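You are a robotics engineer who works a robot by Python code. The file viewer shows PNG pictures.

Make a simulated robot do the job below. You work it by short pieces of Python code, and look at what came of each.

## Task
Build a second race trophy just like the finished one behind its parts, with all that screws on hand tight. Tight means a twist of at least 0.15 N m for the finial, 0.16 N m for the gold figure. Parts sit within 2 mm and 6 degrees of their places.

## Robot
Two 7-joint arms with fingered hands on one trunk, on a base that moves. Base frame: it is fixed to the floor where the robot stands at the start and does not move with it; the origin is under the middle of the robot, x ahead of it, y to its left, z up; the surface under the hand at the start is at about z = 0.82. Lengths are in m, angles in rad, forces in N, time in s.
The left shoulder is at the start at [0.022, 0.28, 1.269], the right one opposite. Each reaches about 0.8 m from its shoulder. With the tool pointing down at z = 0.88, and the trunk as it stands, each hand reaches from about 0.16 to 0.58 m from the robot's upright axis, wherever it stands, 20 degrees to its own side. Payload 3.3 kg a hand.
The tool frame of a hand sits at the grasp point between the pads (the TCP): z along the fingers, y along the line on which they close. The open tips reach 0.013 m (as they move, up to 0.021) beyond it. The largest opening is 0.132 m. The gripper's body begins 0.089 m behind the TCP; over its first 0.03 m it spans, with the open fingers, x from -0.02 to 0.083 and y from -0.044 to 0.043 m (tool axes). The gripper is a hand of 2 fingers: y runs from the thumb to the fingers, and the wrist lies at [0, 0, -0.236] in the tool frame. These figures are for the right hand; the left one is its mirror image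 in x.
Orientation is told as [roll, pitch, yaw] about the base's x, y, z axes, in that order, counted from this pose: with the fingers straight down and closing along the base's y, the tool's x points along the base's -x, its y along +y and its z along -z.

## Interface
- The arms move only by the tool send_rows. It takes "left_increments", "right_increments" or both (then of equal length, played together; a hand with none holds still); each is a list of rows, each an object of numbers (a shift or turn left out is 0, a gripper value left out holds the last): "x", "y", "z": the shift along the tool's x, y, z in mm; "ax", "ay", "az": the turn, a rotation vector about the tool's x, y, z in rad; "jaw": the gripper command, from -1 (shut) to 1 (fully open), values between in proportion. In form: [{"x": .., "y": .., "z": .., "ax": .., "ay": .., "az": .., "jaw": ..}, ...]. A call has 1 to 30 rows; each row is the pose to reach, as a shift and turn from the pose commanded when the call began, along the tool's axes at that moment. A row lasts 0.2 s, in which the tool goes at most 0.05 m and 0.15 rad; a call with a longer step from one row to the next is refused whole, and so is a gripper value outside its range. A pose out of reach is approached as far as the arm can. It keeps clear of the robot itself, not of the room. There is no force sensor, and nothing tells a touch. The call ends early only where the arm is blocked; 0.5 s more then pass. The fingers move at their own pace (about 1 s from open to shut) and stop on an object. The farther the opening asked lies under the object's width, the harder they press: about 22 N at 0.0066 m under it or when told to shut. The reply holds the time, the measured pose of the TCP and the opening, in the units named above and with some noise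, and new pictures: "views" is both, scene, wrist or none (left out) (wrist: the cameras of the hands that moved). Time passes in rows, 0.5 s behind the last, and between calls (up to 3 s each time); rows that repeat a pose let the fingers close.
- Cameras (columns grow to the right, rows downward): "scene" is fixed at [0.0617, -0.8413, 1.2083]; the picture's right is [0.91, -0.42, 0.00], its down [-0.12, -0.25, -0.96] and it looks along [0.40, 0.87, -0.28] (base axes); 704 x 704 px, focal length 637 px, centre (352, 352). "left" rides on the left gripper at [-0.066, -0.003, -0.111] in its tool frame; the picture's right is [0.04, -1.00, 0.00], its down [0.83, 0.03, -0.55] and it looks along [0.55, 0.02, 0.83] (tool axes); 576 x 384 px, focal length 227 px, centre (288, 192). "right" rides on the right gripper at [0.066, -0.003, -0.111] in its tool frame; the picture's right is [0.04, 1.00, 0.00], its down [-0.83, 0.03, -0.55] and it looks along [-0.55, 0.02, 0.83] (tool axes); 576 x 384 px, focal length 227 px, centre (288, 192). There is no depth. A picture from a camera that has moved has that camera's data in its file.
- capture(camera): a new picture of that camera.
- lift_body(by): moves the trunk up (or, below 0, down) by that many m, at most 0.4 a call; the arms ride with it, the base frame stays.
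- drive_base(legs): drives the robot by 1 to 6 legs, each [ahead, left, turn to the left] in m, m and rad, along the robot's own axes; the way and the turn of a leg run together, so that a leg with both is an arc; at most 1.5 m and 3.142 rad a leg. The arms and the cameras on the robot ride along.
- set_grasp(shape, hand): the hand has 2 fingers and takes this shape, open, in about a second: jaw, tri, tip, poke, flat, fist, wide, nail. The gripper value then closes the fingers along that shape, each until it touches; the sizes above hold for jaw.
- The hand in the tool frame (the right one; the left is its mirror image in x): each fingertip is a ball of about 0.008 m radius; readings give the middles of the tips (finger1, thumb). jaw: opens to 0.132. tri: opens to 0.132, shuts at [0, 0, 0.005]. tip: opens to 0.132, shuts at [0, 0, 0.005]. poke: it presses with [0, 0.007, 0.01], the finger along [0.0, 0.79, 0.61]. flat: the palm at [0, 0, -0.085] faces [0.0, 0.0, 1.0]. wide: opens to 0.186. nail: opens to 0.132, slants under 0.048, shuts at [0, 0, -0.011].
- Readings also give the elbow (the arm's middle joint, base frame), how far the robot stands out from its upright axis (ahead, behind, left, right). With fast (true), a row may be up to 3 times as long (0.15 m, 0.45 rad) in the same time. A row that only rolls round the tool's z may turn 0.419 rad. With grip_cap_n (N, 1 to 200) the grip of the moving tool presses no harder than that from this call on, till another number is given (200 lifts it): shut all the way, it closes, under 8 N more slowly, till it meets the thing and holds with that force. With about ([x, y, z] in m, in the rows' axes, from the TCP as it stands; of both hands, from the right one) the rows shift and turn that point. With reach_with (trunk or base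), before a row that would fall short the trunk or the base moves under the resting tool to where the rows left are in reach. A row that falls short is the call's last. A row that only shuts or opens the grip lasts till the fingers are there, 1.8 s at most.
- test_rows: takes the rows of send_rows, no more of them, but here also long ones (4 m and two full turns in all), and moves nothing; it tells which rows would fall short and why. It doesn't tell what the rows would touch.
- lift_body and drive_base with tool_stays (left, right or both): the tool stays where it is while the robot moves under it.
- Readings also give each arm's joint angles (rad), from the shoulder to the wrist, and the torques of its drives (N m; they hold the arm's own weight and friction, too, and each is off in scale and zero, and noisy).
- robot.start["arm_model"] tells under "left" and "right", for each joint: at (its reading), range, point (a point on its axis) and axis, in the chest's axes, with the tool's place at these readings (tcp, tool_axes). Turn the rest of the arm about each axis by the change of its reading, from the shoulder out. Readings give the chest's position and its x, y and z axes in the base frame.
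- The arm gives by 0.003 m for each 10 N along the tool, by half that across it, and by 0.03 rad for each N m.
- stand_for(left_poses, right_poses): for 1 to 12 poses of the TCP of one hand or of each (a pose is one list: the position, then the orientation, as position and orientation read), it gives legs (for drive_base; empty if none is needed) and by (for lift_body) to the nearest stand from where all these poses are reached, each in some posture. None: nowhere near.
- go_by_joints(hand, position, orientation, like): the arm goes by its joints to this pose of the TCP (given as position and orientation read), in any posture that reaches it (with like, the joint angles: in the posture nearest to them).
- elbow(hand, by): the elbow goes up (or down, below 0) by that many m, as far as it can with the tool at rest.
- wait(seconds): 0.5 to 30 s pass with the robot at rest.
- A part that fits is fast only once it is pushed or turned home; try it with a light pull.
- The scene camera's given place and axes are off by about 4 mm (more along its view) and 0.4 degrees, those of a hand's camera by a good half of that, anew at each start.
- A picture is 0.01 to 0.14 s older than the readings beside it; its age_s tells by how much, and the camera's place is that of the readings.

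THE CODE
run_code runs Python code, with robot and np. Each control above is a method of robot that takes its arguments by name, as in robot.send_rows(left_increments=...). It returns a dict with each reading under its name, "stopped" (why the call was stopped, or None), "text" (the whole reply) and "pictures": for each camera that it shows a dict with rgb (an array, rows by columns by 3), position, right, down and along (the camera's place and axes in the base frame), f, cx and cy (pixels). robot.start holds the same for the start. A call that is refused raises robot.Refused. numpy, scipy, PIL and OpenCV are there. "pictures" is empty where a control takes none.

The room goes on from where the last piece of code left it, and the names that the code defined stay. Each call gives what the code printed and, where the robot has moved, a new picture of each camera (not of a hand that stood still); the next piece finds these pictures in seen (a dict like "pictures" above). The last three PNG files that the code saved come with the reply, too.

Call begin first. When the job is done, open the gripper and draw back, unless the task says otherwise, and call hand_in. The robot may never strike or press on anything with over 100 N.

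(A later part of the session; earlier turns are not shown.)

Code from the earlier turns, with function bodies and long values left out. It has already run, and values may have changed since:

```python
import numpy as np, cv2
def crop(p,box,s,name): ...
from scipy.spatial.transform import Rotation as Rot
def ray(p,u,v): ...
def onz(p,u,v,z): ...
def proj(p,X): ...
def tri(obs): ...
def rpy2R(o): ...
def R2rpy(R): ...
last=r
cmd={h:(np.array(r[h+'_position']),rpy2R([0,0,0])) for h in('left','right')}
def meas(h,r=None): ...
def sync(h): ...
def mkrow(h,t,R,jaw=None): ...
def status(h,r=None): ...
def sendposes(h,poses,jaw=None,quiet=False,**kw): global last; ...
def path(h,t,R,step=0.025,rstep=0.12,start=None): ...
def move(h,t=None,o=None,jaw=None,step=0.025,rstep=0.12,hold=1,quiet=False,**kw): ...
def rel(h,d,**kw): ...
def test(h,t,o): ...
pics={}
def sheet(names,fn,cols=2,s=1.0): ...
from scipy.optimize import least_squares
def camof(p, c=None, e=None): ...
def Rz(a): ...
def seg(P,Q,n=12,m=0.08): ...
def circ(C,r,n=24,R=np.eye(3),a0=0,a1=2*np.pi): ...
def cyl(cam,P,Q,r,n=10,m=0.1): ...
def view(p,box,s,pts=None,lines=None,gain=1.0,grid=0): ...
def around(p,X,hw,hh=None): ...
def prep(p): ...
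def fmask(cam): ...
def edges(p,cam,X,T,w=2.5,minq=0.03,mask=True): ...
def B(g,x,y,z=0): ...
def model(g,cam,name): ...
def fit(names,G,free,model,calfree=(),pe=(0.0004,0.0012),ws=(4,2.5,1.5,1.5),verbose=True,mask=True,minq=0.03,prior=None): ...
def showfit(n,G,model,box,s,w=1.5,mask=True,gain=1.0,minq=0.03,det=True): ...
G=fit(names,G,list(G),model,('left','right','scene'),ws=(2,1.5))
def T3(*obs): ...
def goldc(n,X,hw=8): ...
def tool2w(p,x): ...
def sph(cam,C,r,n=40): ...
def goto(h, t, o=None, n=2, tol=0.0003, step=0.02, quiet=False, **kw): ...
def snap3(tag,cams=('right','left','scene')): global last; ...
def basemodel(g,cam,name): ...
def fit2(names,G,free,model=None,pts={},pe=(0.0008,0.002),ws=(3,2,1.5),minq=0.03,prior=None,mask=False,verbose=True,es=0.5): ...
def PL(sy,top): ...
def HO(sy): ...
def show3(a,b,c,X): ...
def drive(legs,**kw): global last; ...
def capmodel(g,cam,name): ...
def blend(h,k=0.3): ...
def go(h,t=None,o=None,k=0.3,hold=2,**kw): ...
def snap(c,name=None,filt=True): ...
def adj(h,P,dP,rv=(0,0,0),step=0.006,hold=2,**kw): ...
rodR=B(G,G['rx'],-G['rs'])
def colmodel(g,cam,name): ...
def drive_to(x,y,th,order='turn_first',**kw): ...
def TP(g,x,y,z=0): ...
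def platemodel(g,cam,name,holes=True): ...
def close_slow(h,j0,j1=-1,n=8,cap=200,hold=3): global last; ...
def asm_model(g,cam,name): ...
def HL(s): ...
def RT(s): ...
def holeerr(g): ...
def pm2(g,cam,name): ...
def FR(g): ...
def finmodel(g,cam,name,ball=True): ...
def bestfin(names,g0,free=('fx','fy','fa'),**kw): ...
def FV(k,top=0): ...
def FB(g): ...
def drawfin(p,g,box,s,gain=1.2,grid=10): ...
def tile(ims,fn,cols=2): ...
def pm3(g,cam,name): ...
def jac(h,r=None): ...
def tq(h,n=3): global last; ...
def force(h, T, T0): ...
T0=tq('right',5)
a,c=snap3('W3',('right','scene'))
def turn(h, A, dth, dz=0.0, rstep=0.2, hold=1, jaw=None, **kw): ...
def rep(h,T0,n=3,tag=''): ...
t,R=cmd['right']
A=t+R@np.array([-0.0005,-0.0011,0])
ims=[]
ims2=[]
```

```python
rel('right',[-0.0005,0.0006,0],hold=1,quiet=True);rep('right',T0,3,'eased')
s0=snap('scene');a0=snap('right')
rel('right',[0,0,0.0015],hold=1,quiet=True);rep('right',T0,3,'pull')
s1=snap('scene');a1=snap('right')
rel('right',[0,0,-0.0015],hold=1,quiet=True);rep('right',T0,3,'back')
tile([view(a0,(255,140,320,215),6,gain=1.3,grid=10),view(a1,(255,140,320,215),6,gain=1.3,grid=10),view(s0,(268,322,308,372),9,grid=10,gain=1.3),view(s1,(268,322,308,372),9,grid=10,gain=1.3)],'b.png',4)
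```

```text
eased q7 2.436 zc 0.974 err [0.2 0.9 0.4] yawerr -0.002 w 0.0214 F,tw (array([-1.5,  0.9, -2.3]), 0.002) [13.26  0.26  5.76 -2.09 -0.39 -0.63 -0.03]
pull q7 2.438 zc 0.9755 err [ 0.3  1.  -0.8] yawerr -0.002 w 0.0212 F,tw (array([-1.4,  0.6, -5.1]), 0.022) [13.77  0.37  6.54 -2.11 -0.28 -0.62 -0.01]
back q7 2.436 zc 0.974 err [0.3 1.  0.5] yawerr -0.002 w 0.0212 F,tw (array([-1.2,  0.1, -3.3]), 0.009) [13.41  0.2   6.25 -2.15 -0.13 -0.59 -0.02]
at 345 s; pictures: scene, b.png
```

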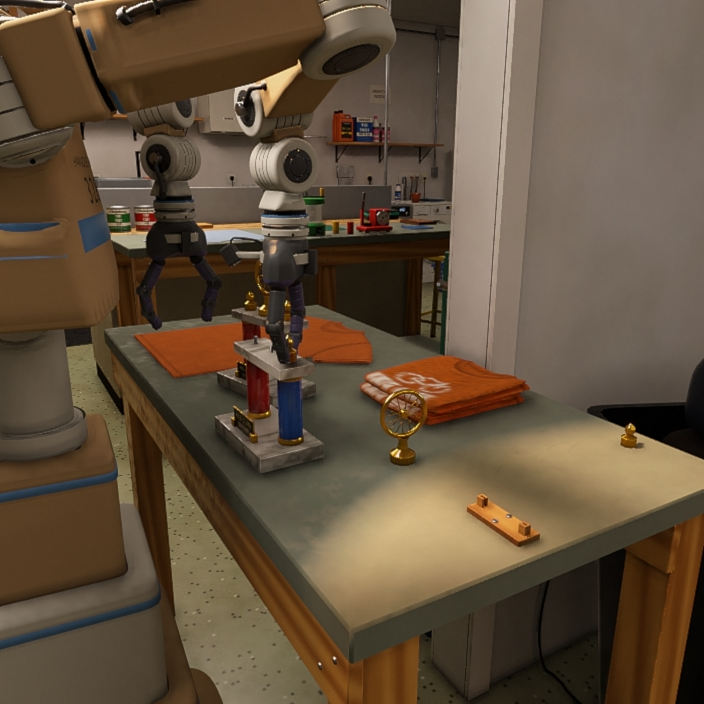

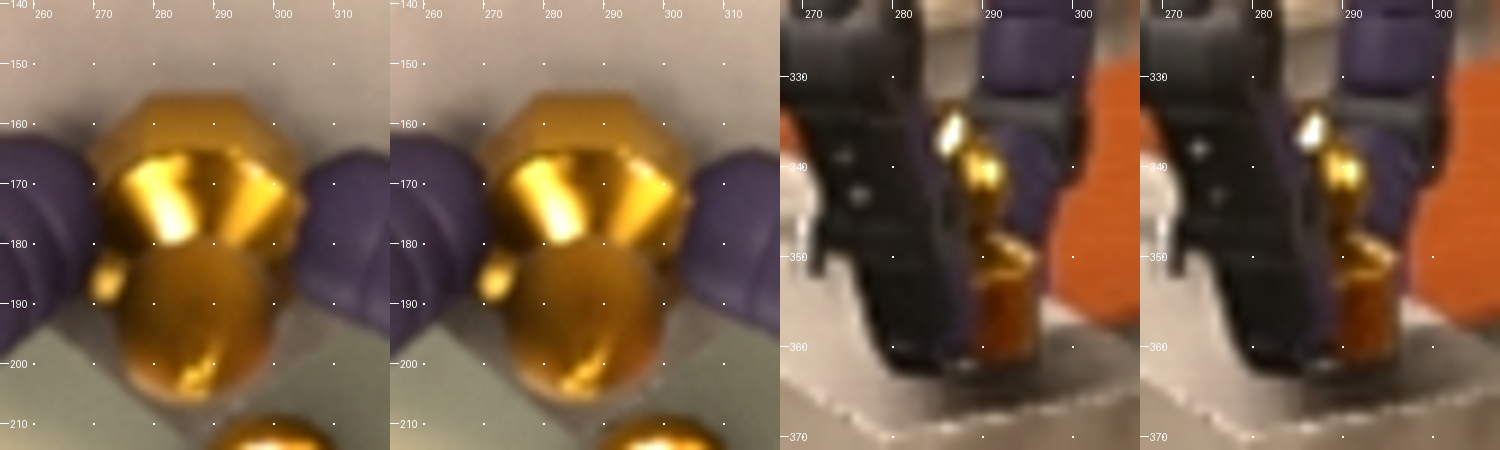

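```python
def goldmask(p,box):
    a=np.asarray(p['rgb']).astype(float)[box[1]:box[3],box[0]:box[2]]
    a=cv2.resize(a,None,fx=4,fy=4,interpolation=cv2.INTER_CUBIC)
    R_,G_,B_=a[...,0],a[...,1],a[...,2]
    m=((G_-B_)/(G_+B_+10)>0.27)|(G_>235)
    from scipy.ndimage import binary_fill_holes,label,binary_opening
    m=binary_fill_holes(m);m=binary_opening(m,iterations=3);l,n=label(m);k=l[m.shape[0]//2,m.shape[1]//2]
    if k==0: k=np.argmax(np.bincount(l.ravel())[1:])+1
    return l==k
def silh(p,box=(262,144,316,212)):
    m=goldmask(p,box);yy,xx=np.nonzero(m);f=lambda x,o:(x+.5)/4-.5+o
    top=np.median([np.nonzero(m[:,c])[0][0] for c in range(int(xx.mean())-16,int(xx.mean())+17)])-.5
    rows=range(int(top)+12,int(top)+36);cu=np.mean([(np.nonzero(m[r])[0][0]+np.nonzero(m[r])[0][-1])/2 for r in rows])
    return np.round([f(xx.mean(),box[0]),f(yy.mean(),box[1]),f(cu,box[0]),f(top,box[1])],2)
move('right',jaw=-0.45,hold=3)
t,R=cmd['right'];A=t.copy()
base={};ims=[];obsA=[]
for i in range(7):
    if i: turn('right',A,np.pi/4,0,rstep=0.4)
    T=tq('right',3);y=R2rpy(cmd['right'][1])[2];base[6-i]=T;p=snap('right','X%d'%i);s=silh(p);obsA.append((y,s))
    print(i,round(y,3),last['right_joint angles'][6],np.round(T,2),s,np.round((meas('right')[0]-cmd['right'][0])*1000,1))
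    ims.append(view(p,(255,140,320,215),4,gain=1.3))
    if i==3: s3=snap('scene','X3s')
tile(ims+[view(s3,(268,326,308,372),6.5,grid=10,gain=1.3)],'b.png',4)
```

```text
right t=346.1 pos[ 0.3229 -0.0635  0.9745] rpy[ 0.002  0.004 -0.672] w=0.0361 err_mm[1.1 0.4 0.5] err_rad[ 0.004  0.001 -0.006] q[ 1.88  0.22 -1.9   2.   -1.22  0.16  2.44] tq[12.96, -0.47, 6.39, -1.76, 0.02, -0.19, -0.02] 
0 -0.666 2.436 [12.97 -0.15  6.32 -1.76  0.02 -0.18 -0.03] [285.95 179.33 286.28 155.25] [1.  0.5 0.5]
1 0.119 1.662 [12.74  0.15  6.1  -1.93  0.   -0.2  -0.  ] [287.36 177.91 287.43 154.  ] [ 0.9  0.4 -0.8]
2 0.904 0.892 [12.98  0.57  5.88 -1.97 -0.03 -0.2  -0.  ] [288.99 175.95 288.84 152.25] [ 0.9  0.7 -0.3]
3 1.69 0.124 [12.57  0.41  5.56 -2.08  0.01 -0.22 -0.03] [290.76 176.25 290.55 152.5 ] [ 0.6  0.8 -0.6]
4 2.475 -0.642 [12.79  0.84  5.26 -2.16  0.02 -0.24 -0.03] [292.1  177.64 291.83 153.5 ] [ 0.1  1.2 -0.9]
5 -3.023 -1.408 [12.35  1.55  4.94 -2.11 -0.01 -0.25 -0.01] [292.52 179.69 292.06 155.75] [-0.   1.2 -0.7]
6 -2.237 -2.185 [12.47  1.54  4.79 -2.23  0.06 -0.21 -0.01] [290.35 181.15 290.02 157.5 ] [1.1 0.3 0.9]
at 359 s; pictures: scene, right, b.png
```

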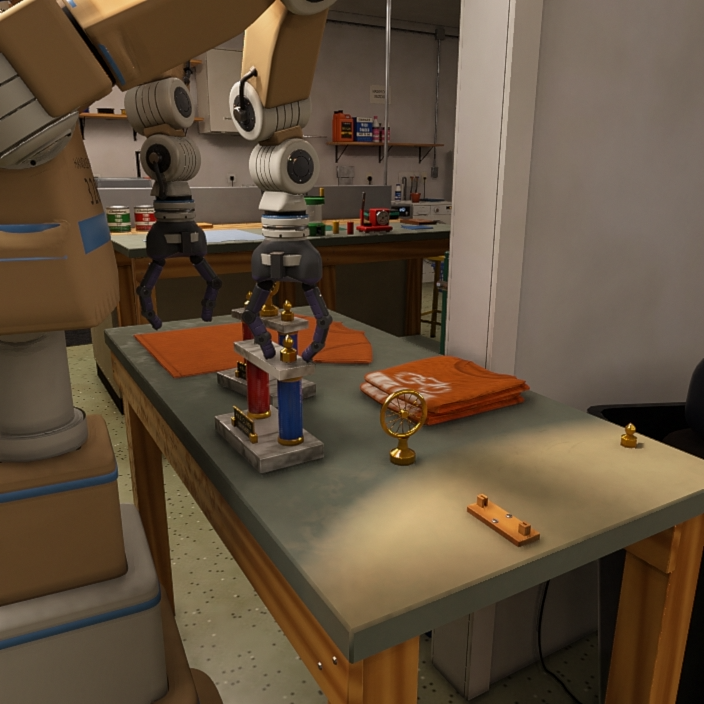

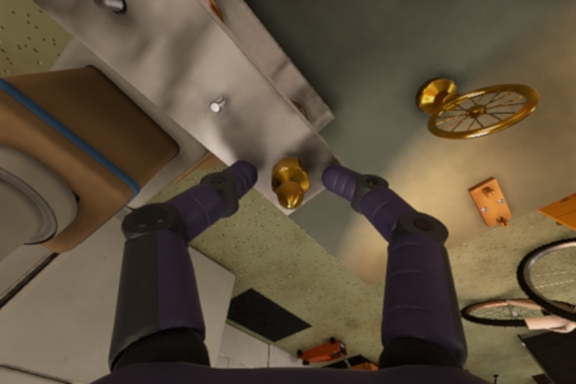

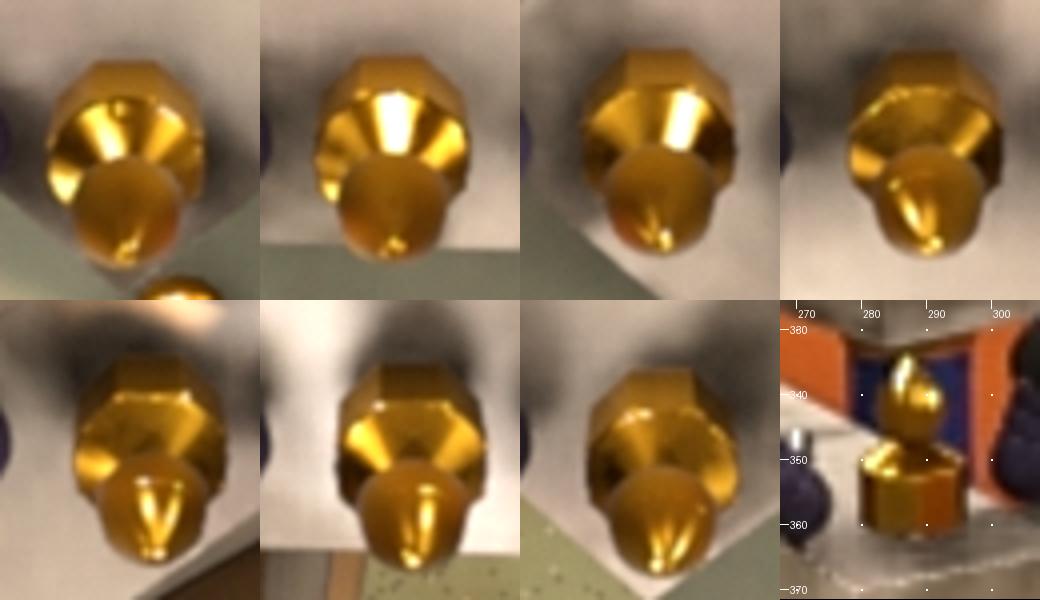

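```python
def axisfit(obs,ku=1.68,kv=1.4):
    M=[];b=[]
    for y,s in obs:
        M+=[[1,0,-ku*np.sin(y),ku*np.cos(y)],[0,1,kv*np.cos(y),kv*np.sin(y)]];b+=[s[0],s[1]]
    x=np.linalg.lstsq(np.array(M),np.array(b),rcond=None)[0];print('u0,v0,dx,dy',x,'res',np.round(np.array(M)@x-b,2));return x
x=axisfit(obsA);AR=A+np.r_[x[2:]/1000,0];print(AR)
cs=camof(pics['S0'])
for z in(0.957,0.96,0.963): 
    g=dict(G,fx=rodR[0],fy=rodR[1],fz=z,fa=0.118-np.pi/8);print(z,proj(cs,FB(g)),max(proj(cs,FV(k)(g))[1] for k in range(8)),proj(cs,np.array([rodR[0],rodR[1],z+0.0335])))
def ballv(p,box=(281,328,294,350)):
    return view(p,(274,328,302,368),14,grid=2,gain=1.3)
tile([ballv(pics['W3s']),ballv(pics['X3s']),ballv(snap('scene'))],'b.png',3)
```

```text
u0,v0,dx,dy [289.5163 178.5969  -0.6454  -1.7018] res [ 0.65  0.03 -0.55 -0.49 -0.39  0.22  0.17  0.09  0.33  0.19 -0.29  0.09  0.08 -0.12]
[ 0.3212 -0.0656  0.974 ]
0.957 [287.7683 344.4312] 364.62126037328176 [287.6228 338.1318]
0.96 [287.7182 342.2631] 362.46423507635006 [287.5724 335.9511]
0.963 [287.668  340.0907] 360.30291697157145 [287.5219 333.7662]
at 359 s; pictures: b.png
```

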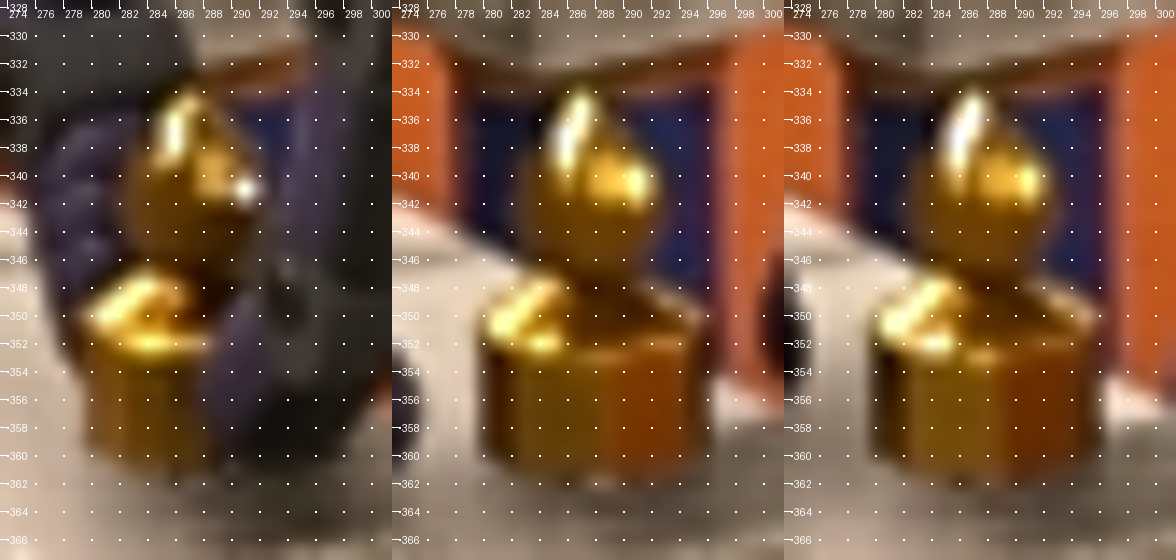

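```python
def place(h,A,z,off=(0,0.0005),**kw):
    R=cmd[h][1];t=np.array([A[0],A[1],z])+R@np.array([off[0],off[1],0]);move(h,t,R,step=0.003,quiet=True,**kw)
def stroke(h,A,z,pitch,nq=6,sub=1,cap=12,thr=0.07,j0=-0.45,j1=-0.75,n=2,basev=None,verbose=True):
    place(h,A,z,hold=1);close_slow(h,j0,j1,4,cap=cap)
    done=0
    for i in range(nq*sub):
        turn(h,A,-np.pi/4/sub,-pitch/8/sub);done+=np.pi/4/sub
        k=min(6,int(round(done/(np.pi/4))));T=tq(h,n);F=force(h,T,(basev or base)[k]);tw=T[6]+0.02
        if verbose: print(round(done,2),'q7',last[h+'_joint angles'][6],'z',round(cmd[h][0][2],4),'F',F[0],'tw',round(tw,3),'w',last[h+'_gripper_width'])
        if tw>thr:
            tw=tq(h,4)[6]+0.02;print('confirm',round(tw,3))
            if tw>thr: return done,True
    return done,False
def unwind(h,A,ang,jaw=-0.45):
    move(h,jaw=jaw,hold=3,quiet=True);turn(h,A,ang,0,rstep=0.4)
d,tight=stroke('right',AR,0.9752,0.001)
a=snap('right')
if not tight: unwind('right',AR,d)
tile([view(a,(255,140,320,215),7.4,gain=1.3,grid=10),view(snap('right'),(255,140,320,215),7.4,gain=1.3,grid=10),ballv(snap('scene'))],'b.png',3)
```

```text
right t=361.5 pos[ 0.3234 -0.0656  0.9748] rpy[-0.002  0.003 -2.236] w=0.02 err_mm[ 1.8  0.3 -0.4] err_rad[ 0.003 -0.     0.001] q[ 2.14  0.1  -2.25  2.04 -0.79  0.25 -2.19] tq[12.78, 1.51, 4.53, -2.46, -0.23, -0.4, -0.01] 
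[[0.0003, 0.0145, 0.0039], [-0.0005, -0.0179, 0.0042]]
0.79 q7 -1.417 z 0.9751 F [ 1.6 -1.2 -3.6] tw -0.03 w 0.0195
1.57 q7 -0.656 z 0.9749 F [-0.6  0.  -3.8] tw -0.025 w 0.0195
2.36 q7 0.115 z 0.9748 F [-0.8  0.5 -4.2] tw -0.02 w 0.0194
3.14 q7 0.885 z 0.9747 F [-0.6  0.4 -3.5] tw -0.025 w 0.0194
3.93 q7 1.655 z 0.9746 F [-0.5  2.4 -4.2] tw 0.0 w 0.0192
4.71 q7 2.445 z 0.9744 F [-0.7  3.5 -3.3] tw 0.0 w 0.0192
at 376 s; pictures: scene, b.png
```

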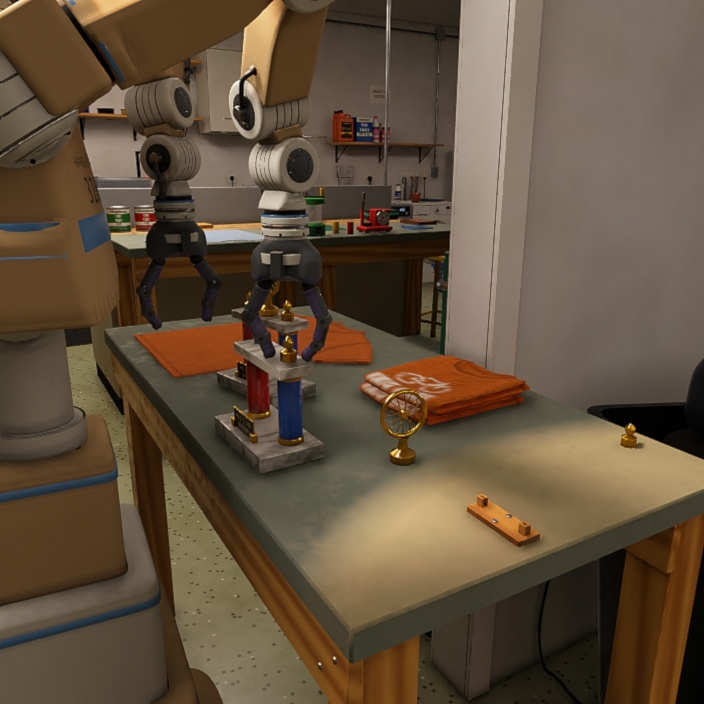

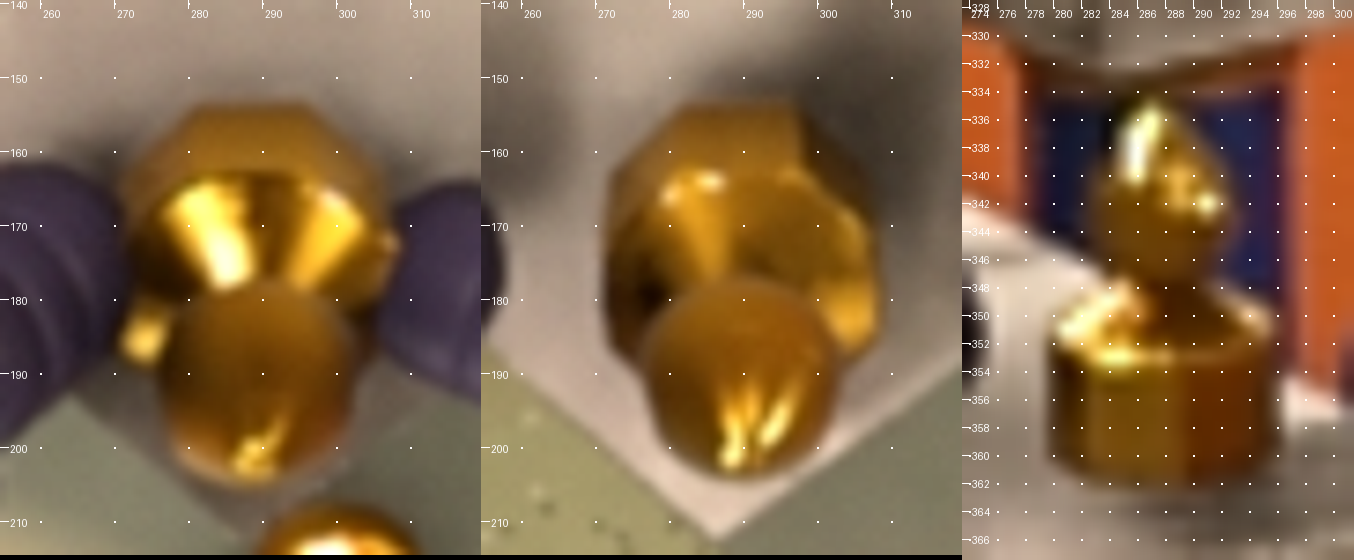

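```python
def stroke(h,A,z,pitch,nq=6,sub=1,cap=12,thr=0.07,j0=-0.45,j1=-0.75,n=2,basev=None,sink=0.0008,zero=-0.02):
    place(h,A,z,hold=1)
    global last
    rows=[dict(jaw=float(j)) for j in list(np.linspace(j0,j1,5)[1:])+[-1]*3]
    last=robot.send_rows(**{h+'_increments':rows},grip_cap_n=cap)
    rel(h,[0,0,-sink],hold=0,quiet=True)
    done=0;tws=[];Fs=[];tight=False
    for i in range(nq*sub):
        turn(h,A,-np.pi/4/sub,-pitch/8/sub);done+=np.pi/4/sub
        k=min(6,int(round(done/(np.pi/4))));T=tq(h,n);F=force(h,T,(basev or base)[k]);tw=T[6]-zero
        tws.append(tw);Fs.append(F[0])
        if tw>thr:
            tw=tq(h,4)[6]-zero;print('confirm',round(tw,3))
            if tw>thr: tight=True;break
    print('turned',round(done,2),'z',round(cmd[h][0][2],4),'w',last[h+'_gripper_width'],'tw',np.round(tws,2),'F',np.array(Fs).T.tolist())
    return done,tight
ims=[];z=0.9745
for s in range(3):
    d,tight=stroke('right',AR,z,0.001)
    if tight: break
    unwind('right',AR,d);z-=0.00075
    ims.append(ballv(snap('scene')))
tile(ims+[view(snap('right'),(255,140,320,215),7.4,gain=1.3,grid=10)],'b.png',4)
```

```text
turned 4.71 z 0.9729 w 0.0207 tw [ 0.03 -0.02  0.03 -0.02 -0.01  0.02] F [[3.2, 0.7, 0.5, 0.2, -0.3, 2.3], [-1.4, -0.4, 0.9, 2.7, 1.1, 2.1], [-0.8, 1.8, 2.1, 0.7, 1.0, 0.8]]
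turned 4.71 z 0.9722 w 0.0192 tw [ 0.    0.   -0.01  0.02  0.03 -0.02] F [[-1.7, 0.3, 1.1, 3.8, 3.2, -0.2], [0.6, 0.6, 2.5, 1.4, 1.7, -0.3], [-0.3, 0.3, 2.5, 0.2, -0.7, 2.0]]
confirm 0.112
turned 2.36 z 0.9718 w 0.0 tw [-0.04 -0.04  0.1 ] F [[-0.3, -0.1, -2.0], [-0.0, 0.5, 7.1], [0.2, -0.9, -0.8]]
at 423 s; pictures: scene, right, b.png
```

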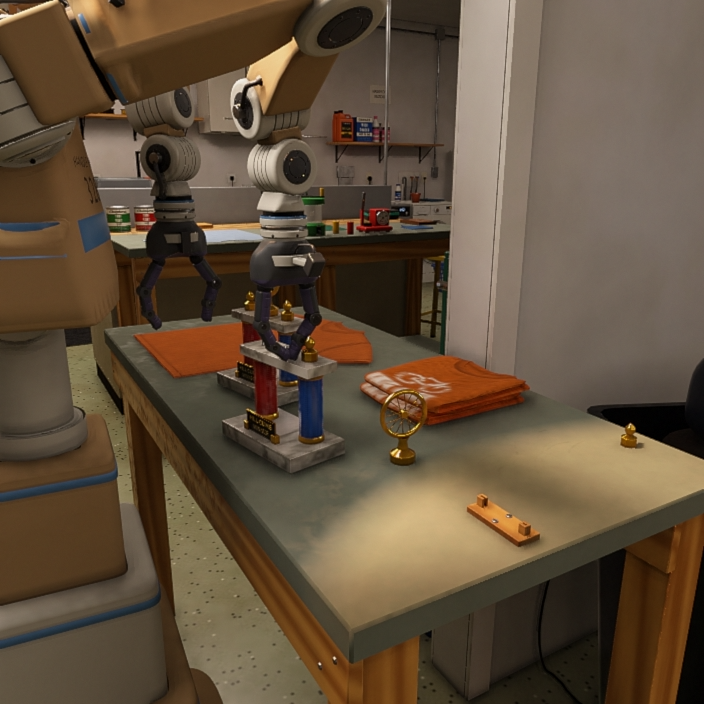

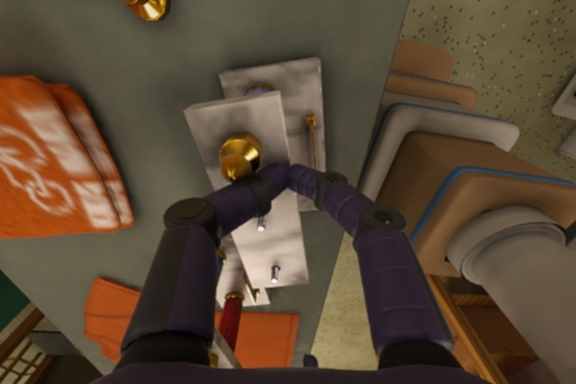

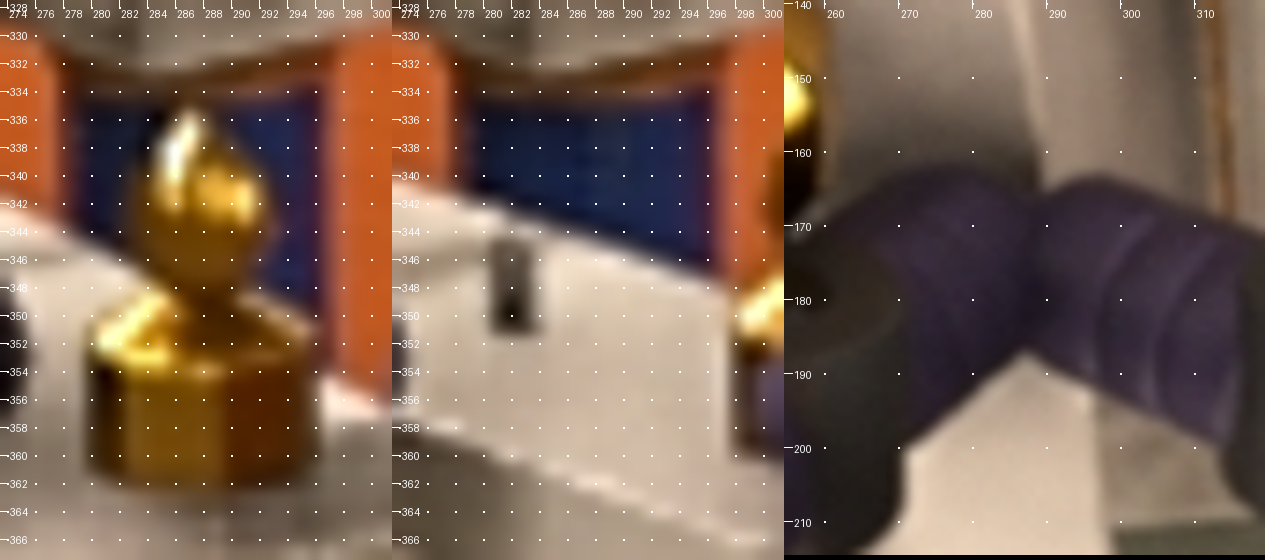

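```python
rel('right',[-0.002,0.002,0.002],hold=1)
rel('right',[0,0,0.05],step=0.008)
move('right',jaw=0.3,hold=3,quiet=True)
go('right',[0.33,-0.01,1.03],[0,0,1.9]);snap('right','Y1');snap('left','Y1l');snap('scene','Y1s')
go('right',[0.325,-0.01,1.03],[0,0,0.4]);snap('right','Y2')
tile([view(pics['Y1s'],(205,300,365,490),5,grid=10,gain=1.3),view(pics['Y2'],(170,0,410,190),4,grid=20,gain=1.3)],'b.png')
```

```text
right t=423.3 pos[ 0.3211 -0.0632  0.9718] rpy[-0.002  0.002  1.69 ] w=0.0 err_mm[ 2.4  0.4 -2. ] err_rad[-0.001 -0.002  0.   ] q[ 1.98  0.18 -2.02  2.03 -1.07  0.18  0.12] tq[12.95, 1.08, 5.76, -1.85, 0.01, -0.14, -0.07] 
right t=425.0 pos[ 0.319  -0.0631  1.0245] rpy[-0.002  0.     1.692] w=0.0 err_mm[0.3 0.5 0.7] err_rad[ 0.001 -0.001  0.002] q[ 2.09  0.22 -1.94  2.05 -1.12  0.32  0.14] tq[12.7, 1.0, 5.75, -2.5, -0.09, -0.14, -0.08] 
right t=427.9 pos[ 0.3312 -0.0115  1.0297] rpy[0.004 0.003 1.893] w=0.084 err_mm[ 1.2 -1.5 -0.3] err_rad[-0.004  0.003 -0.007] q[ 2.1   0.04 -1.94  1.86 -1.09  0.41 -0.07] tq[12.19, 2.6, 5.86, -2.42, 0.1, -0.32, 0.0] 
right t=431.0 pos[ 0.3257 -0.0085  1.0302] rpy[-0.001  0.004  0.395] w=0.084 err_mm[0.7 1.5 0.2] err_rad[-0.002  0.003 -0.005] q[ 2.02  0.06 -1.82  1.86 -1.23  0.36  1.42] tq[12.57, 1.16, 6.02, -2.59, 0.01, -0.16, -0.07]
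at 431 s; pictures: scene, right, b.png
```

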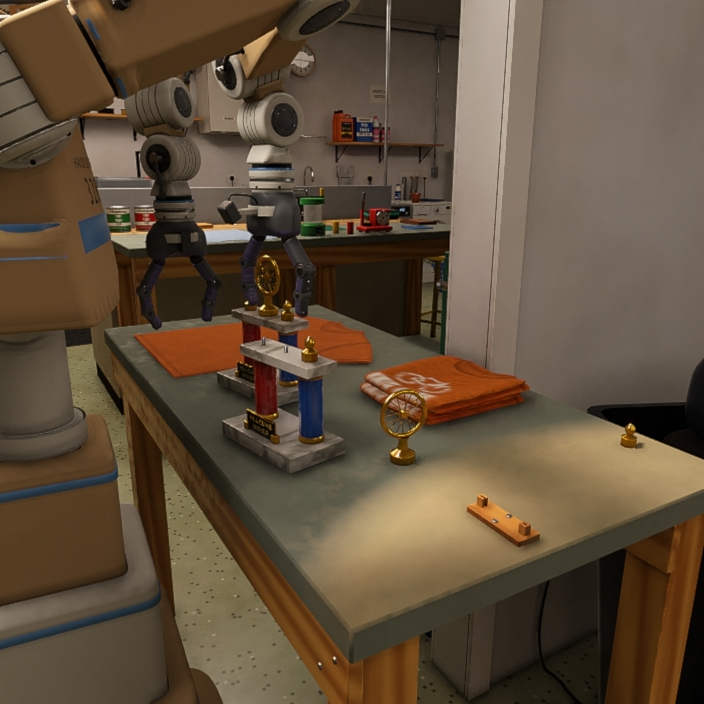

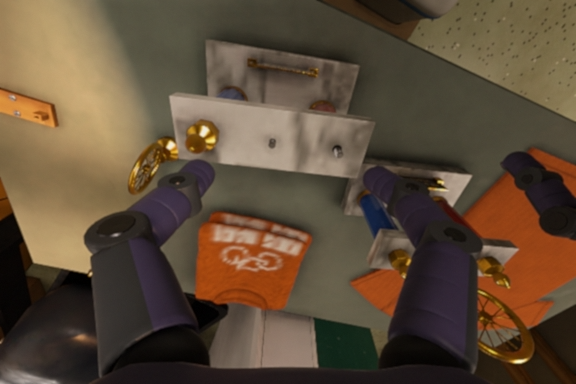

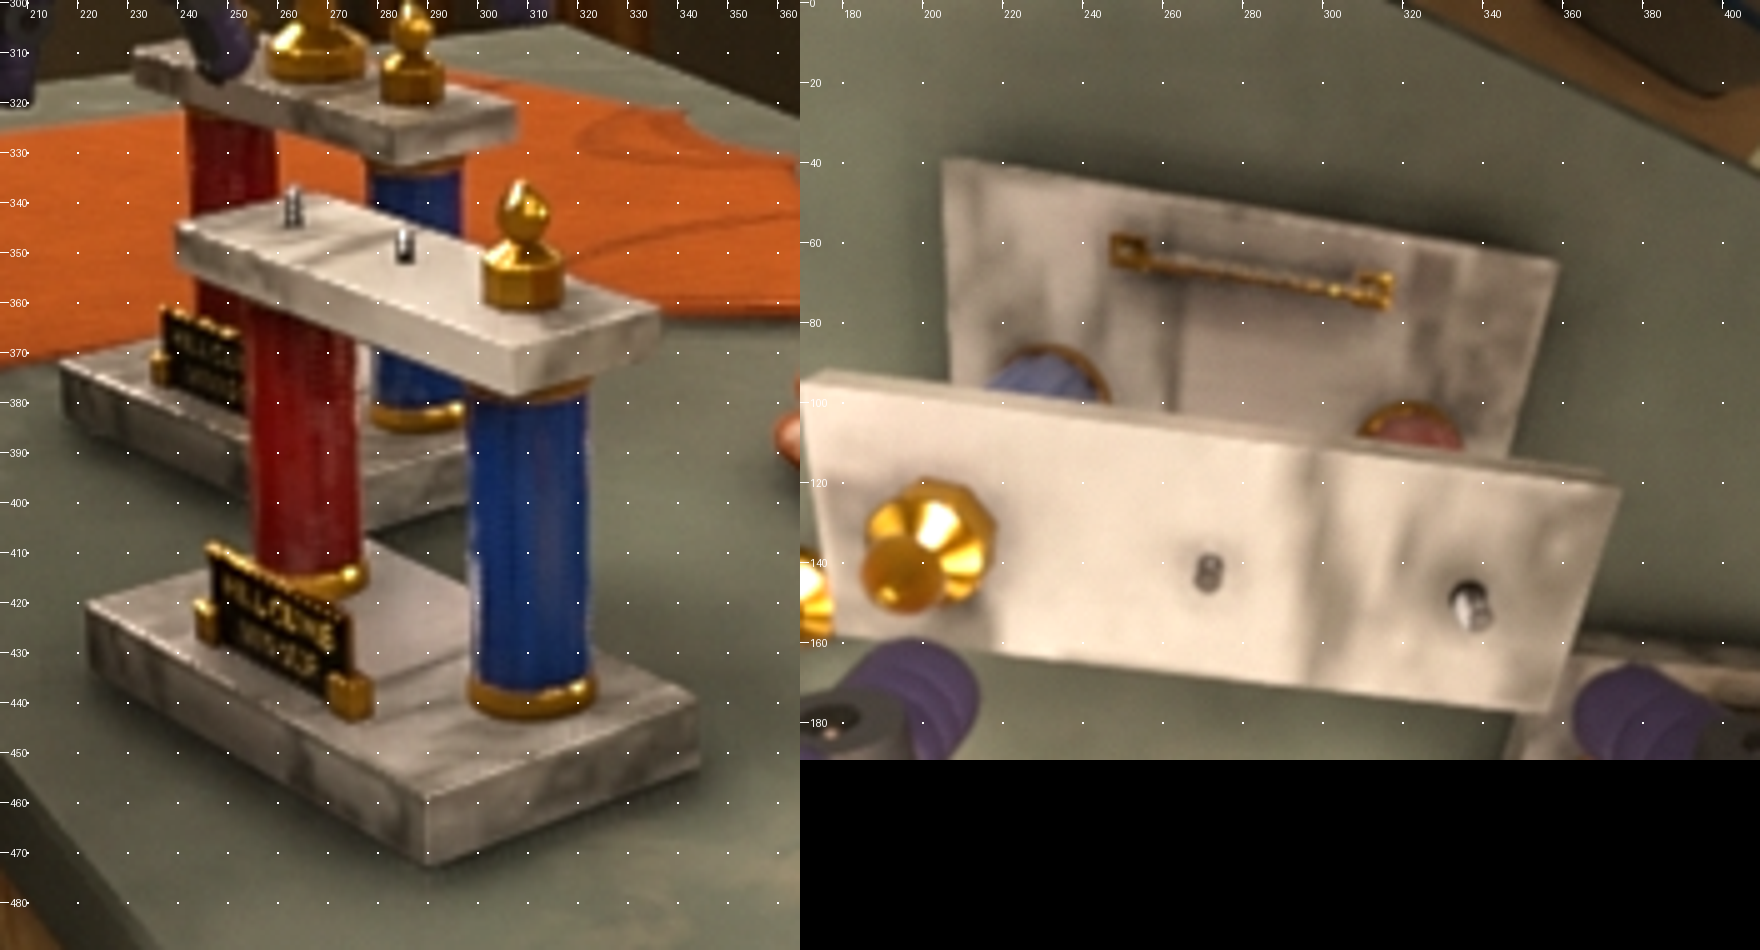

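```python
G_orig=dict(G)
def BC(sx,sy): return lambda g:B(g,sx*g['bW']/2,sy*g['bL']/2)
pts={'Y1s':[(BC(-1,1),222,420),(BC(-1,-1),290,458.5),(BC(1,-1),344,439)],'Y2':[(BC(-1,-1),205,39),(BC(-1,1),359,65)]}
g=fit2(['Y1s','Y2'],G,['bx','by','ba'],None,pts,pe=None)
def setplate(g):
    m=B(g,g['rx'],0);g=dict(g);g.update(tx=m[0],ty=m[1],ta=g['ba']);return g
def occl(g,cam,X):
    # is X hidden behind the top plate?
    o=cam['position'];hid=np.zeros(len(X),bool)
    for z in(g['tz'],g['tz']-g['tt']):
        s=(z-o[2])/(X[:,2]-o[2]);P=(o+(X-o)*s[:,None]-np.array([g['tx'],g['ty'],z]))@Rz(g['ta'])
        hid|=(s>0)&(s<0.99)&(abs(P[:,0])<g['tW']/2+0.003)&(abs(P[:,1])<g['tL']/2+0.003)
    for sg in(-1,1):
        c=B(g,g['rx'],sg*g['rs'])[:2];d=(X-o)[:,:2];s=((c-o[:2])@d.T)/np.sum(d*d,1);dist=np.linalg.norm(o[:2]+d*s[:,None]-c,axis=1);z=o[2]+s*(X[:,2]-o[2])
        hid|=(s>0)&(s<1)&(dist<0.021)&(z<g['tz']+0.04)&(X[:,2]<0.9)
    return hid
def tromodel(g,cam,name):
    Xb,Tb,kb=basemodel(g,cam,name);Xb,Tb=Xb[:64],Tb[:64];kb=~occl(g,cam,Xb)
    X,T,k=platemodel(g,cam,name,False)
    return np.vstack([Xb,X]),np.vstack([Tb,T]),np.r_[kb,k]
def refit(names,g,**kw):
    g=fit2(names,g,['bx','by','ba','tx','ty','ta'],tromodel,mask=True,**kw)
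    print('plate vs base',np.round(Rz(-g['ba'])@(TP(g,0,0)-B(g,g['rx'],0))*1000,1),round(g['ta']-g['ba'],4),'moved',np.round([g['bx']-G_orig['bx'],g['by']-G_orig['by'],g['ba']-G_orig['ba']],4))
    return g
G=refit(['Y1','Y1l','Y1s','Y2'],setplate(g),pe=(0.0007,0.002),ws=(3,2,1.5))
tile([showfit('Y1s',G,tromodel,(205,300,365,490),4,gain=1.2),showfit('Y1',G,tromodel,(200,0,400,240),3.2,gain=1.2)],'b.png')
```

```text
{'bx': (0.3228, 0.0002), 'by': (-0.0228, 0.0003), 'ba': (0.2939, 0.0026)}
Y1s 0 med None e [0. 0. 0. 0. 0. 0.] pts [-0.9  0.2 -0.4  0.6  1.2  0.3]
Y2 0 med None e [0. 0. 0. 0. 0. 0.] pts [-0.2  0.1  0.5  0.4]
{'bx': (0.3224, 0.0002), 'by': (-0.0227, 0.0004), 'ba': (0.2952, 0.0024), 'tx': (0.3343, 0.0002), 'ty': (-0.02, 0.0003), 'ta': (0.3133, 0.0017)}
Y1 80 med 0.15 e [ 0.4 -0.3  0.5 -1.4  1.4 -0.6] pts []
Y1l 74 med 0.24 e [-0.  -0.  -1.2  0.7  1.   0.3] pts []
Y1s 112 med 0.2 e [0. 0. 0. 0. 0. 0.] pts []
Y2 99 med 0.11 e [-0.3 -0.1 -0.6  0.7 -1.9  0.4] pts []
plate vs base [  0.1  -0.9 114.5] 0.0181 moved [ 0.0191 -0.0109  0.1763]
at 431 s; pictures: b.png
```

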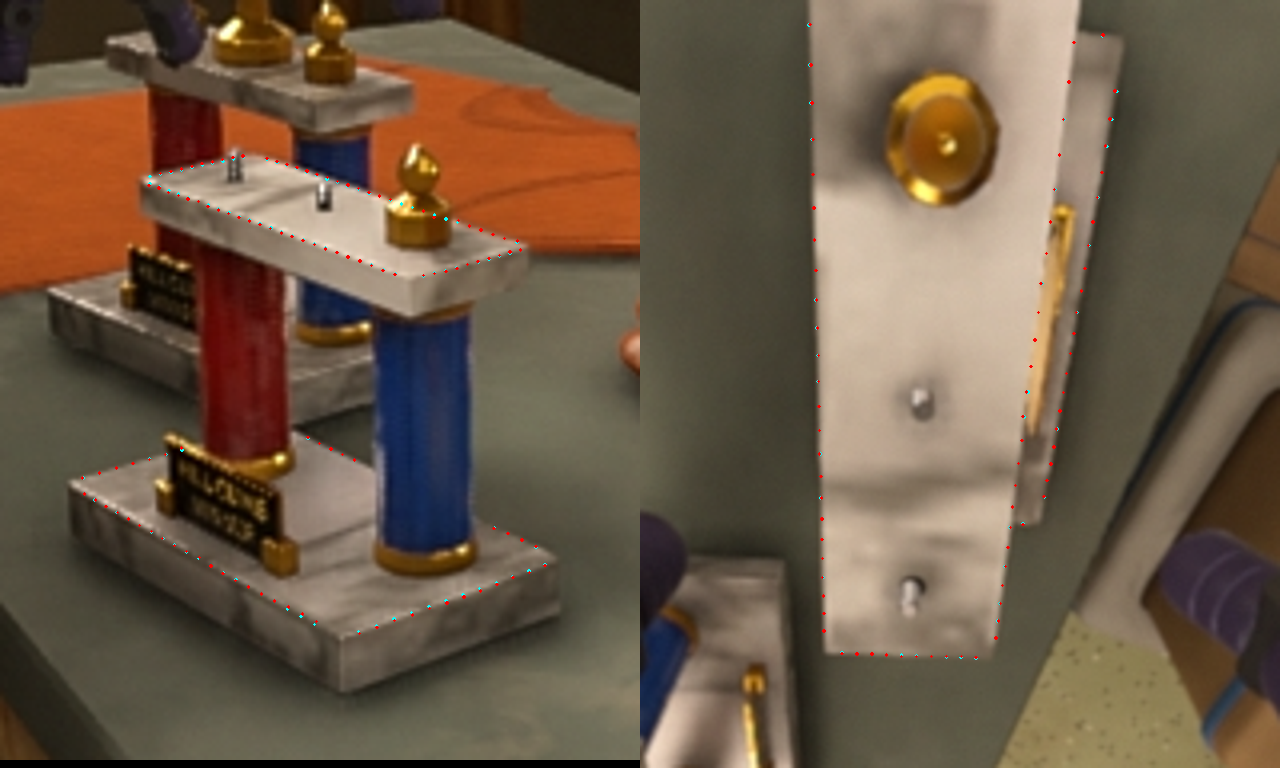

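```python
rodR=B(G,G['rx'],-G['rs']);rodL=B(G,G['rx'],G['rs']);print(rodR,rodL)
y0=0.294+np.pi+np.pi/4
go('right',[rodR[0],rodR[1],1.03],[0,0,2.2],jaw=-0.45)
go('right',[rodR[0],rodR[1],1.02],[0,0,y0])
go('right',[rodR[0],rodR[1],1.0],[0,0,y0],step=0.008)
go('right',[rodR[0],rodR[1],0.99],[0,0,y0],step=0.005)
go('right',[rodR[0],rodR[1],0.98],[0,0,y0],step=0.004)
def pm4(g,cam,name):
    X,T,k=platemodel(g,cam,name,False);uv=proj(cam,X)
    k&=~((uv[:,1]>155)&(abs(uv[:,0]-289)>25)&(uv[:,0]>130)&(uv[:,0]<450))&~((abs(uv[:,0]-289)<25)&(uv[:,1]>148)&(uv[:,1]<210))
    return X,T,k
def plate_in_hand(name,verbose=True):
    g=fit2([name],G,['tx','ty','tz','ta'],pm4,pe=None,ws=(4,2.5,1.5),verbose=False)
    d=np.array([g['tx']-G['tx'],g['ty']-G['ty'],g['tz']-G['tz']])
    if verbose: print('plate seen minus model mm',np.round(d*1000,1),round(g['ta']-G['ta'],4),'TCP above plate',round(pics[name]['tool'][0][2]-g['tz'],4))
    return g
p=snap('right','Z1');print(silh(p));g=plate_in_hand('Z1')
tile([showfit('Z1',g,pm4,(60,0,400,240),3,mask=False),view(p,(255,135,320,210),9.6,gain=1.3,grid=10)],'b.png')
```

```text
[ 0.35   -0.072   0.8425] [0.3179 0.0336 0.8425]
right t=434.7 pos[ 0.3503 -0.0699  1.0307] rpy[ 0.004 -0.003  2.205] w=0.0359 err_mm[0.3 2.1 0.7] err_rad[0.    0.005 0.005] q[ 2.18  0.19 -2.09  1.94 -1.    0.42 -0.48] tq[12.3, 0.09, 5.46, -2.85, -0.05, -0.33, 0.01] 
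right t=438.6 pos[ 0.3504 -0.0729  1.0206] rpy[-0.001 -0.001 -2.057] w=0.0359 err_mm[ 0.4 -0.9  0.6] err_rad[-0.     0.001  0.005] q[ 2.26  0.13 -2.26  1.96 -0.8   0.42 -2.46] tq[11.99, 0.5, 4.76, -2.96, 0.01, -0.32, 0.0] 
right t=439.7 pos[ 0.349  -0.0711  0.9997] rpy[ 0.001 -0.002 -2.059] w=0.0359 err_mm[-1.   0.9 -0.3] err_rad[-0.002  0.     0.003] q[ 2.21  0.11 -2.27  1.96 -0.79  0.37 -2.45] tq[12.93, 1.92, 4.83, -2.45, 0.06, -0.24, -0.03] 
right t=440.6 pos[ 0.3493 -0.0724  0.9911] rpy[-0.001  0.    -2.059] w=0.0359 err_mm[-0.7 -0.4  1.1] err_rad[0.    0.001 0.003] q[ 2.15  0.13 -2.24  1.95 -0.84  0.33 -2.47] tq[13.32, 0.33, 4.8, -2.32, 0.08, -0.24, -0.01] 
right t=441.7 pos[ 0.3502 -0.0723  0.9787] rpy[-0.001 -0.002 -2.059] w=0.0359 err_mm[ 0.2 -0.3 -1.3] err_rad[-0.001  0.002  0.003] q[ 2.12  0.12 -2.26  1.94 -0.83  0.31 -2.48] tq[13.45, 1.2, 5.03, -2.16, 0.03, -0.25, -0.02] 
[288.7  172.18 288.01 150.  ]
plate seen minus model mm [  33935.6 -104920.6     234.8] -1.608 TCP above plate -0.2122
at 442 s; pictures: scene, right, b.png
```

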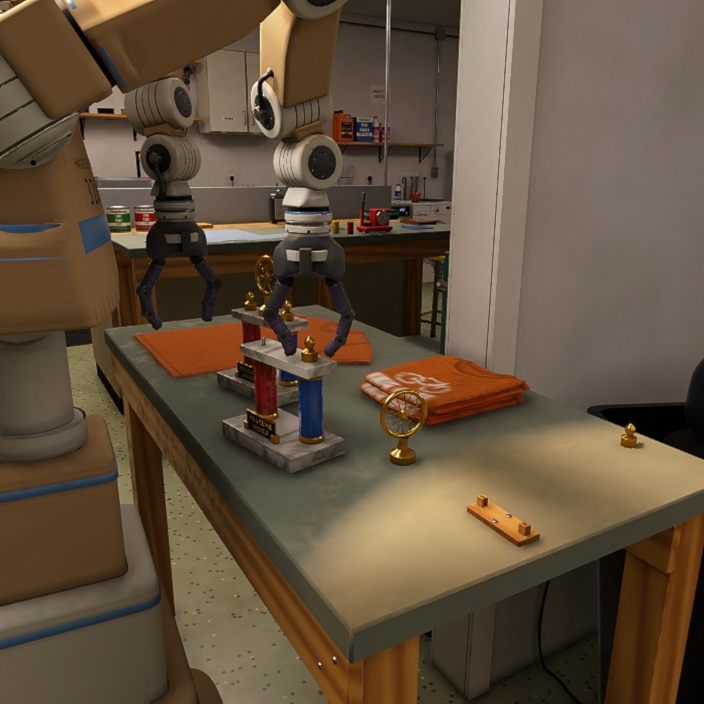

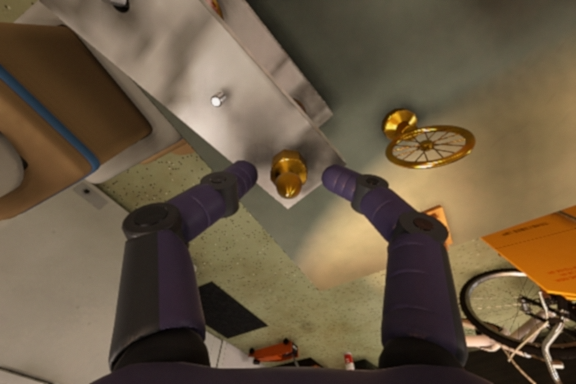

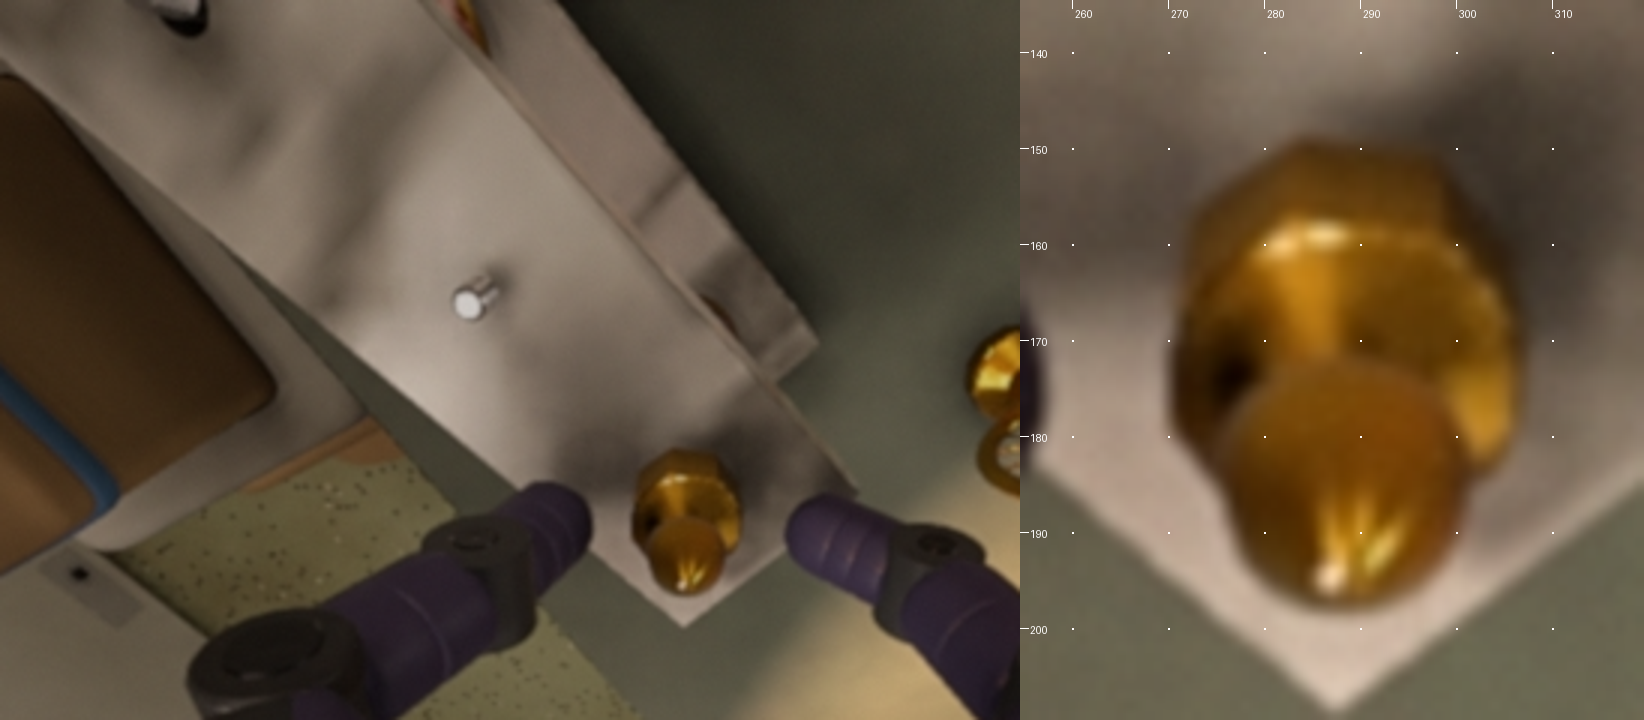

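```python
def plate_in_hand(name,verbose=True):
    g=fit2([name],G,['tx','ty','tz','ta'],pm4,pe=None,ws=(4,2.5,1.5),verbose=False,prior=dict(tx=.001,ty=.001,tz=.002,ta=.01))
    d=np.array([g['tx']-G['tx'],g['ty']-G['ty'],g['tz']-G['tz']])
    if verbose: print('plate seen minus model mm',np.round(d*1000,1),round(g['ta']-G['ta'],4),'TCP above plate',round(pics[name]['tool'][0][2]-g['tz'],4))
    return g
ang=np.arange(48)*2*np.pi/48;DIR=np.stack([np.cos(ang),np.sin(ang)],1)
def findfin(p,X0,freez=False):
    cam=camof(p);u,v=proj(cam,X0+[0,0,0.014]);box=(int(u-27),int(v-34),int(u+27),int(v+34))
    m=goldmask(p,box);yy,xx=np.nonzero(m);P=np.stack([(xx+.5)/4-.5+box[0],(yy+.5)/4-.5+box[1]],1)
    sup=np.sort(P@DIR.T,axis=0)[-6]+0.2
    def res(x):
        g=dict(G,fx=x[0],fy=x[1],fa=x[2],fz=X0[2]+(x[4] if freez else 0),f1=0,f2=0)
        a=np.arange(8)*np.pi/4+x[2];V=np.array([x[0],x[1],g['fz']])+g['fR']*np.stack([np.cos(a),np.sin(a),0*a],1)
        Q=proj(cam,np.vstack([V,V+[0,0,g['fh']],sph(cam,FB(g),g['fr'],48)[0]]))
        return np.r_[(Q@DIR.T).max(0)+x[3]-sup,x[3]*1.0,x[4]*100]
    best=min((least_squares(res,[X0[0],X0[1],a,0,0],x_scale=[1e-3,1e-3,0.1,1,1e-3],loss='soft_l1',f_scale=0.3) for a in np.arange(4)*np.pi/16),key=lambda s:s.cost)
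    x=best.x;return np.array([x[0],x[1],X0[2]+(x[4] if freez else 0)]),x[2],float(np.sqrt(np.mean(best.fun**2)))
def wrap(a,per): return (a+per/2)%per-per/2
def finrel(p,X0):
    X,a,r=findfin(p,X0);t,R=p['tool'];dy=wrap(a+np.pi/8-R2rpy(R)[2],np.pi/4)
    return X,dy,r,R.T@(X-t)
for i in range(7):
    X,dy,r,d=finrel(pics['X%d'%i],np.array([0.3212,-0.0656,0.961]));print(X,round(dy,3),round(r,2),d*1000)
X,dy,r,d=finrel(pics['Z1'],np.array([rodR[0],rodR[1],0.959]));print(X,round(dy,3),round(r,2),d*1000)
for n in('Z1','X1','X3','X5'):
    Gs=G
    if n!='Z1': G=G_orig
    plate_in_hand(n);G=Gs
```

```text
[ 0.3207 -0.065   0.961 ] 0.048 1.23 [ 0.1951 -1.6259 12.9962]
[ 0.3208 -0.0649  0.961 ] 0.036 0.71 [ 1.1283 -0.9066 12.9966]
[ 0.3203 -0.0658  0.961 ] 0.032 0.63 [ 2.3891  0.0068 12.9972]
[ 0.3211 -0.0661  0.961 ] 0.032 0.7 [ 2.1388  1.019  12.9963]
[ 0.3217 -0.066   0.961 ] 0.047 0.49 [ 1.1786  1.7007 12.995 ]
[ 0.3219 -0.0658  0.961 ] 0.047 0.35 [-0.178   1.9309 12.9937]
[ 0.3218 -0.0652  0.961 ] 0.049 0.62 [-1.0221  0.7826 12.9936]
[ 0.35   -0.0716  0.959 ] -0.132 0.55 [ 0.3888 -0.2304 20.6098]
plate seen minus model mm [-0.6 -0.2 -0.6] -0.0011 TCP above plate 0.0232
plate seen minus model mm [-0.9  0.3  0.5] 0.0057 TCP above plate 0.0165
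plate seen minus model mm [-0.8 -0.6  0.9] 0.0036 TCP above plate 0.0161
plate seen minus model mm [-0.3 -0.4  0.9] 0.0008 TCP above plate 0.0161
at 442 s; pictures: none, as the robot has not moved
```

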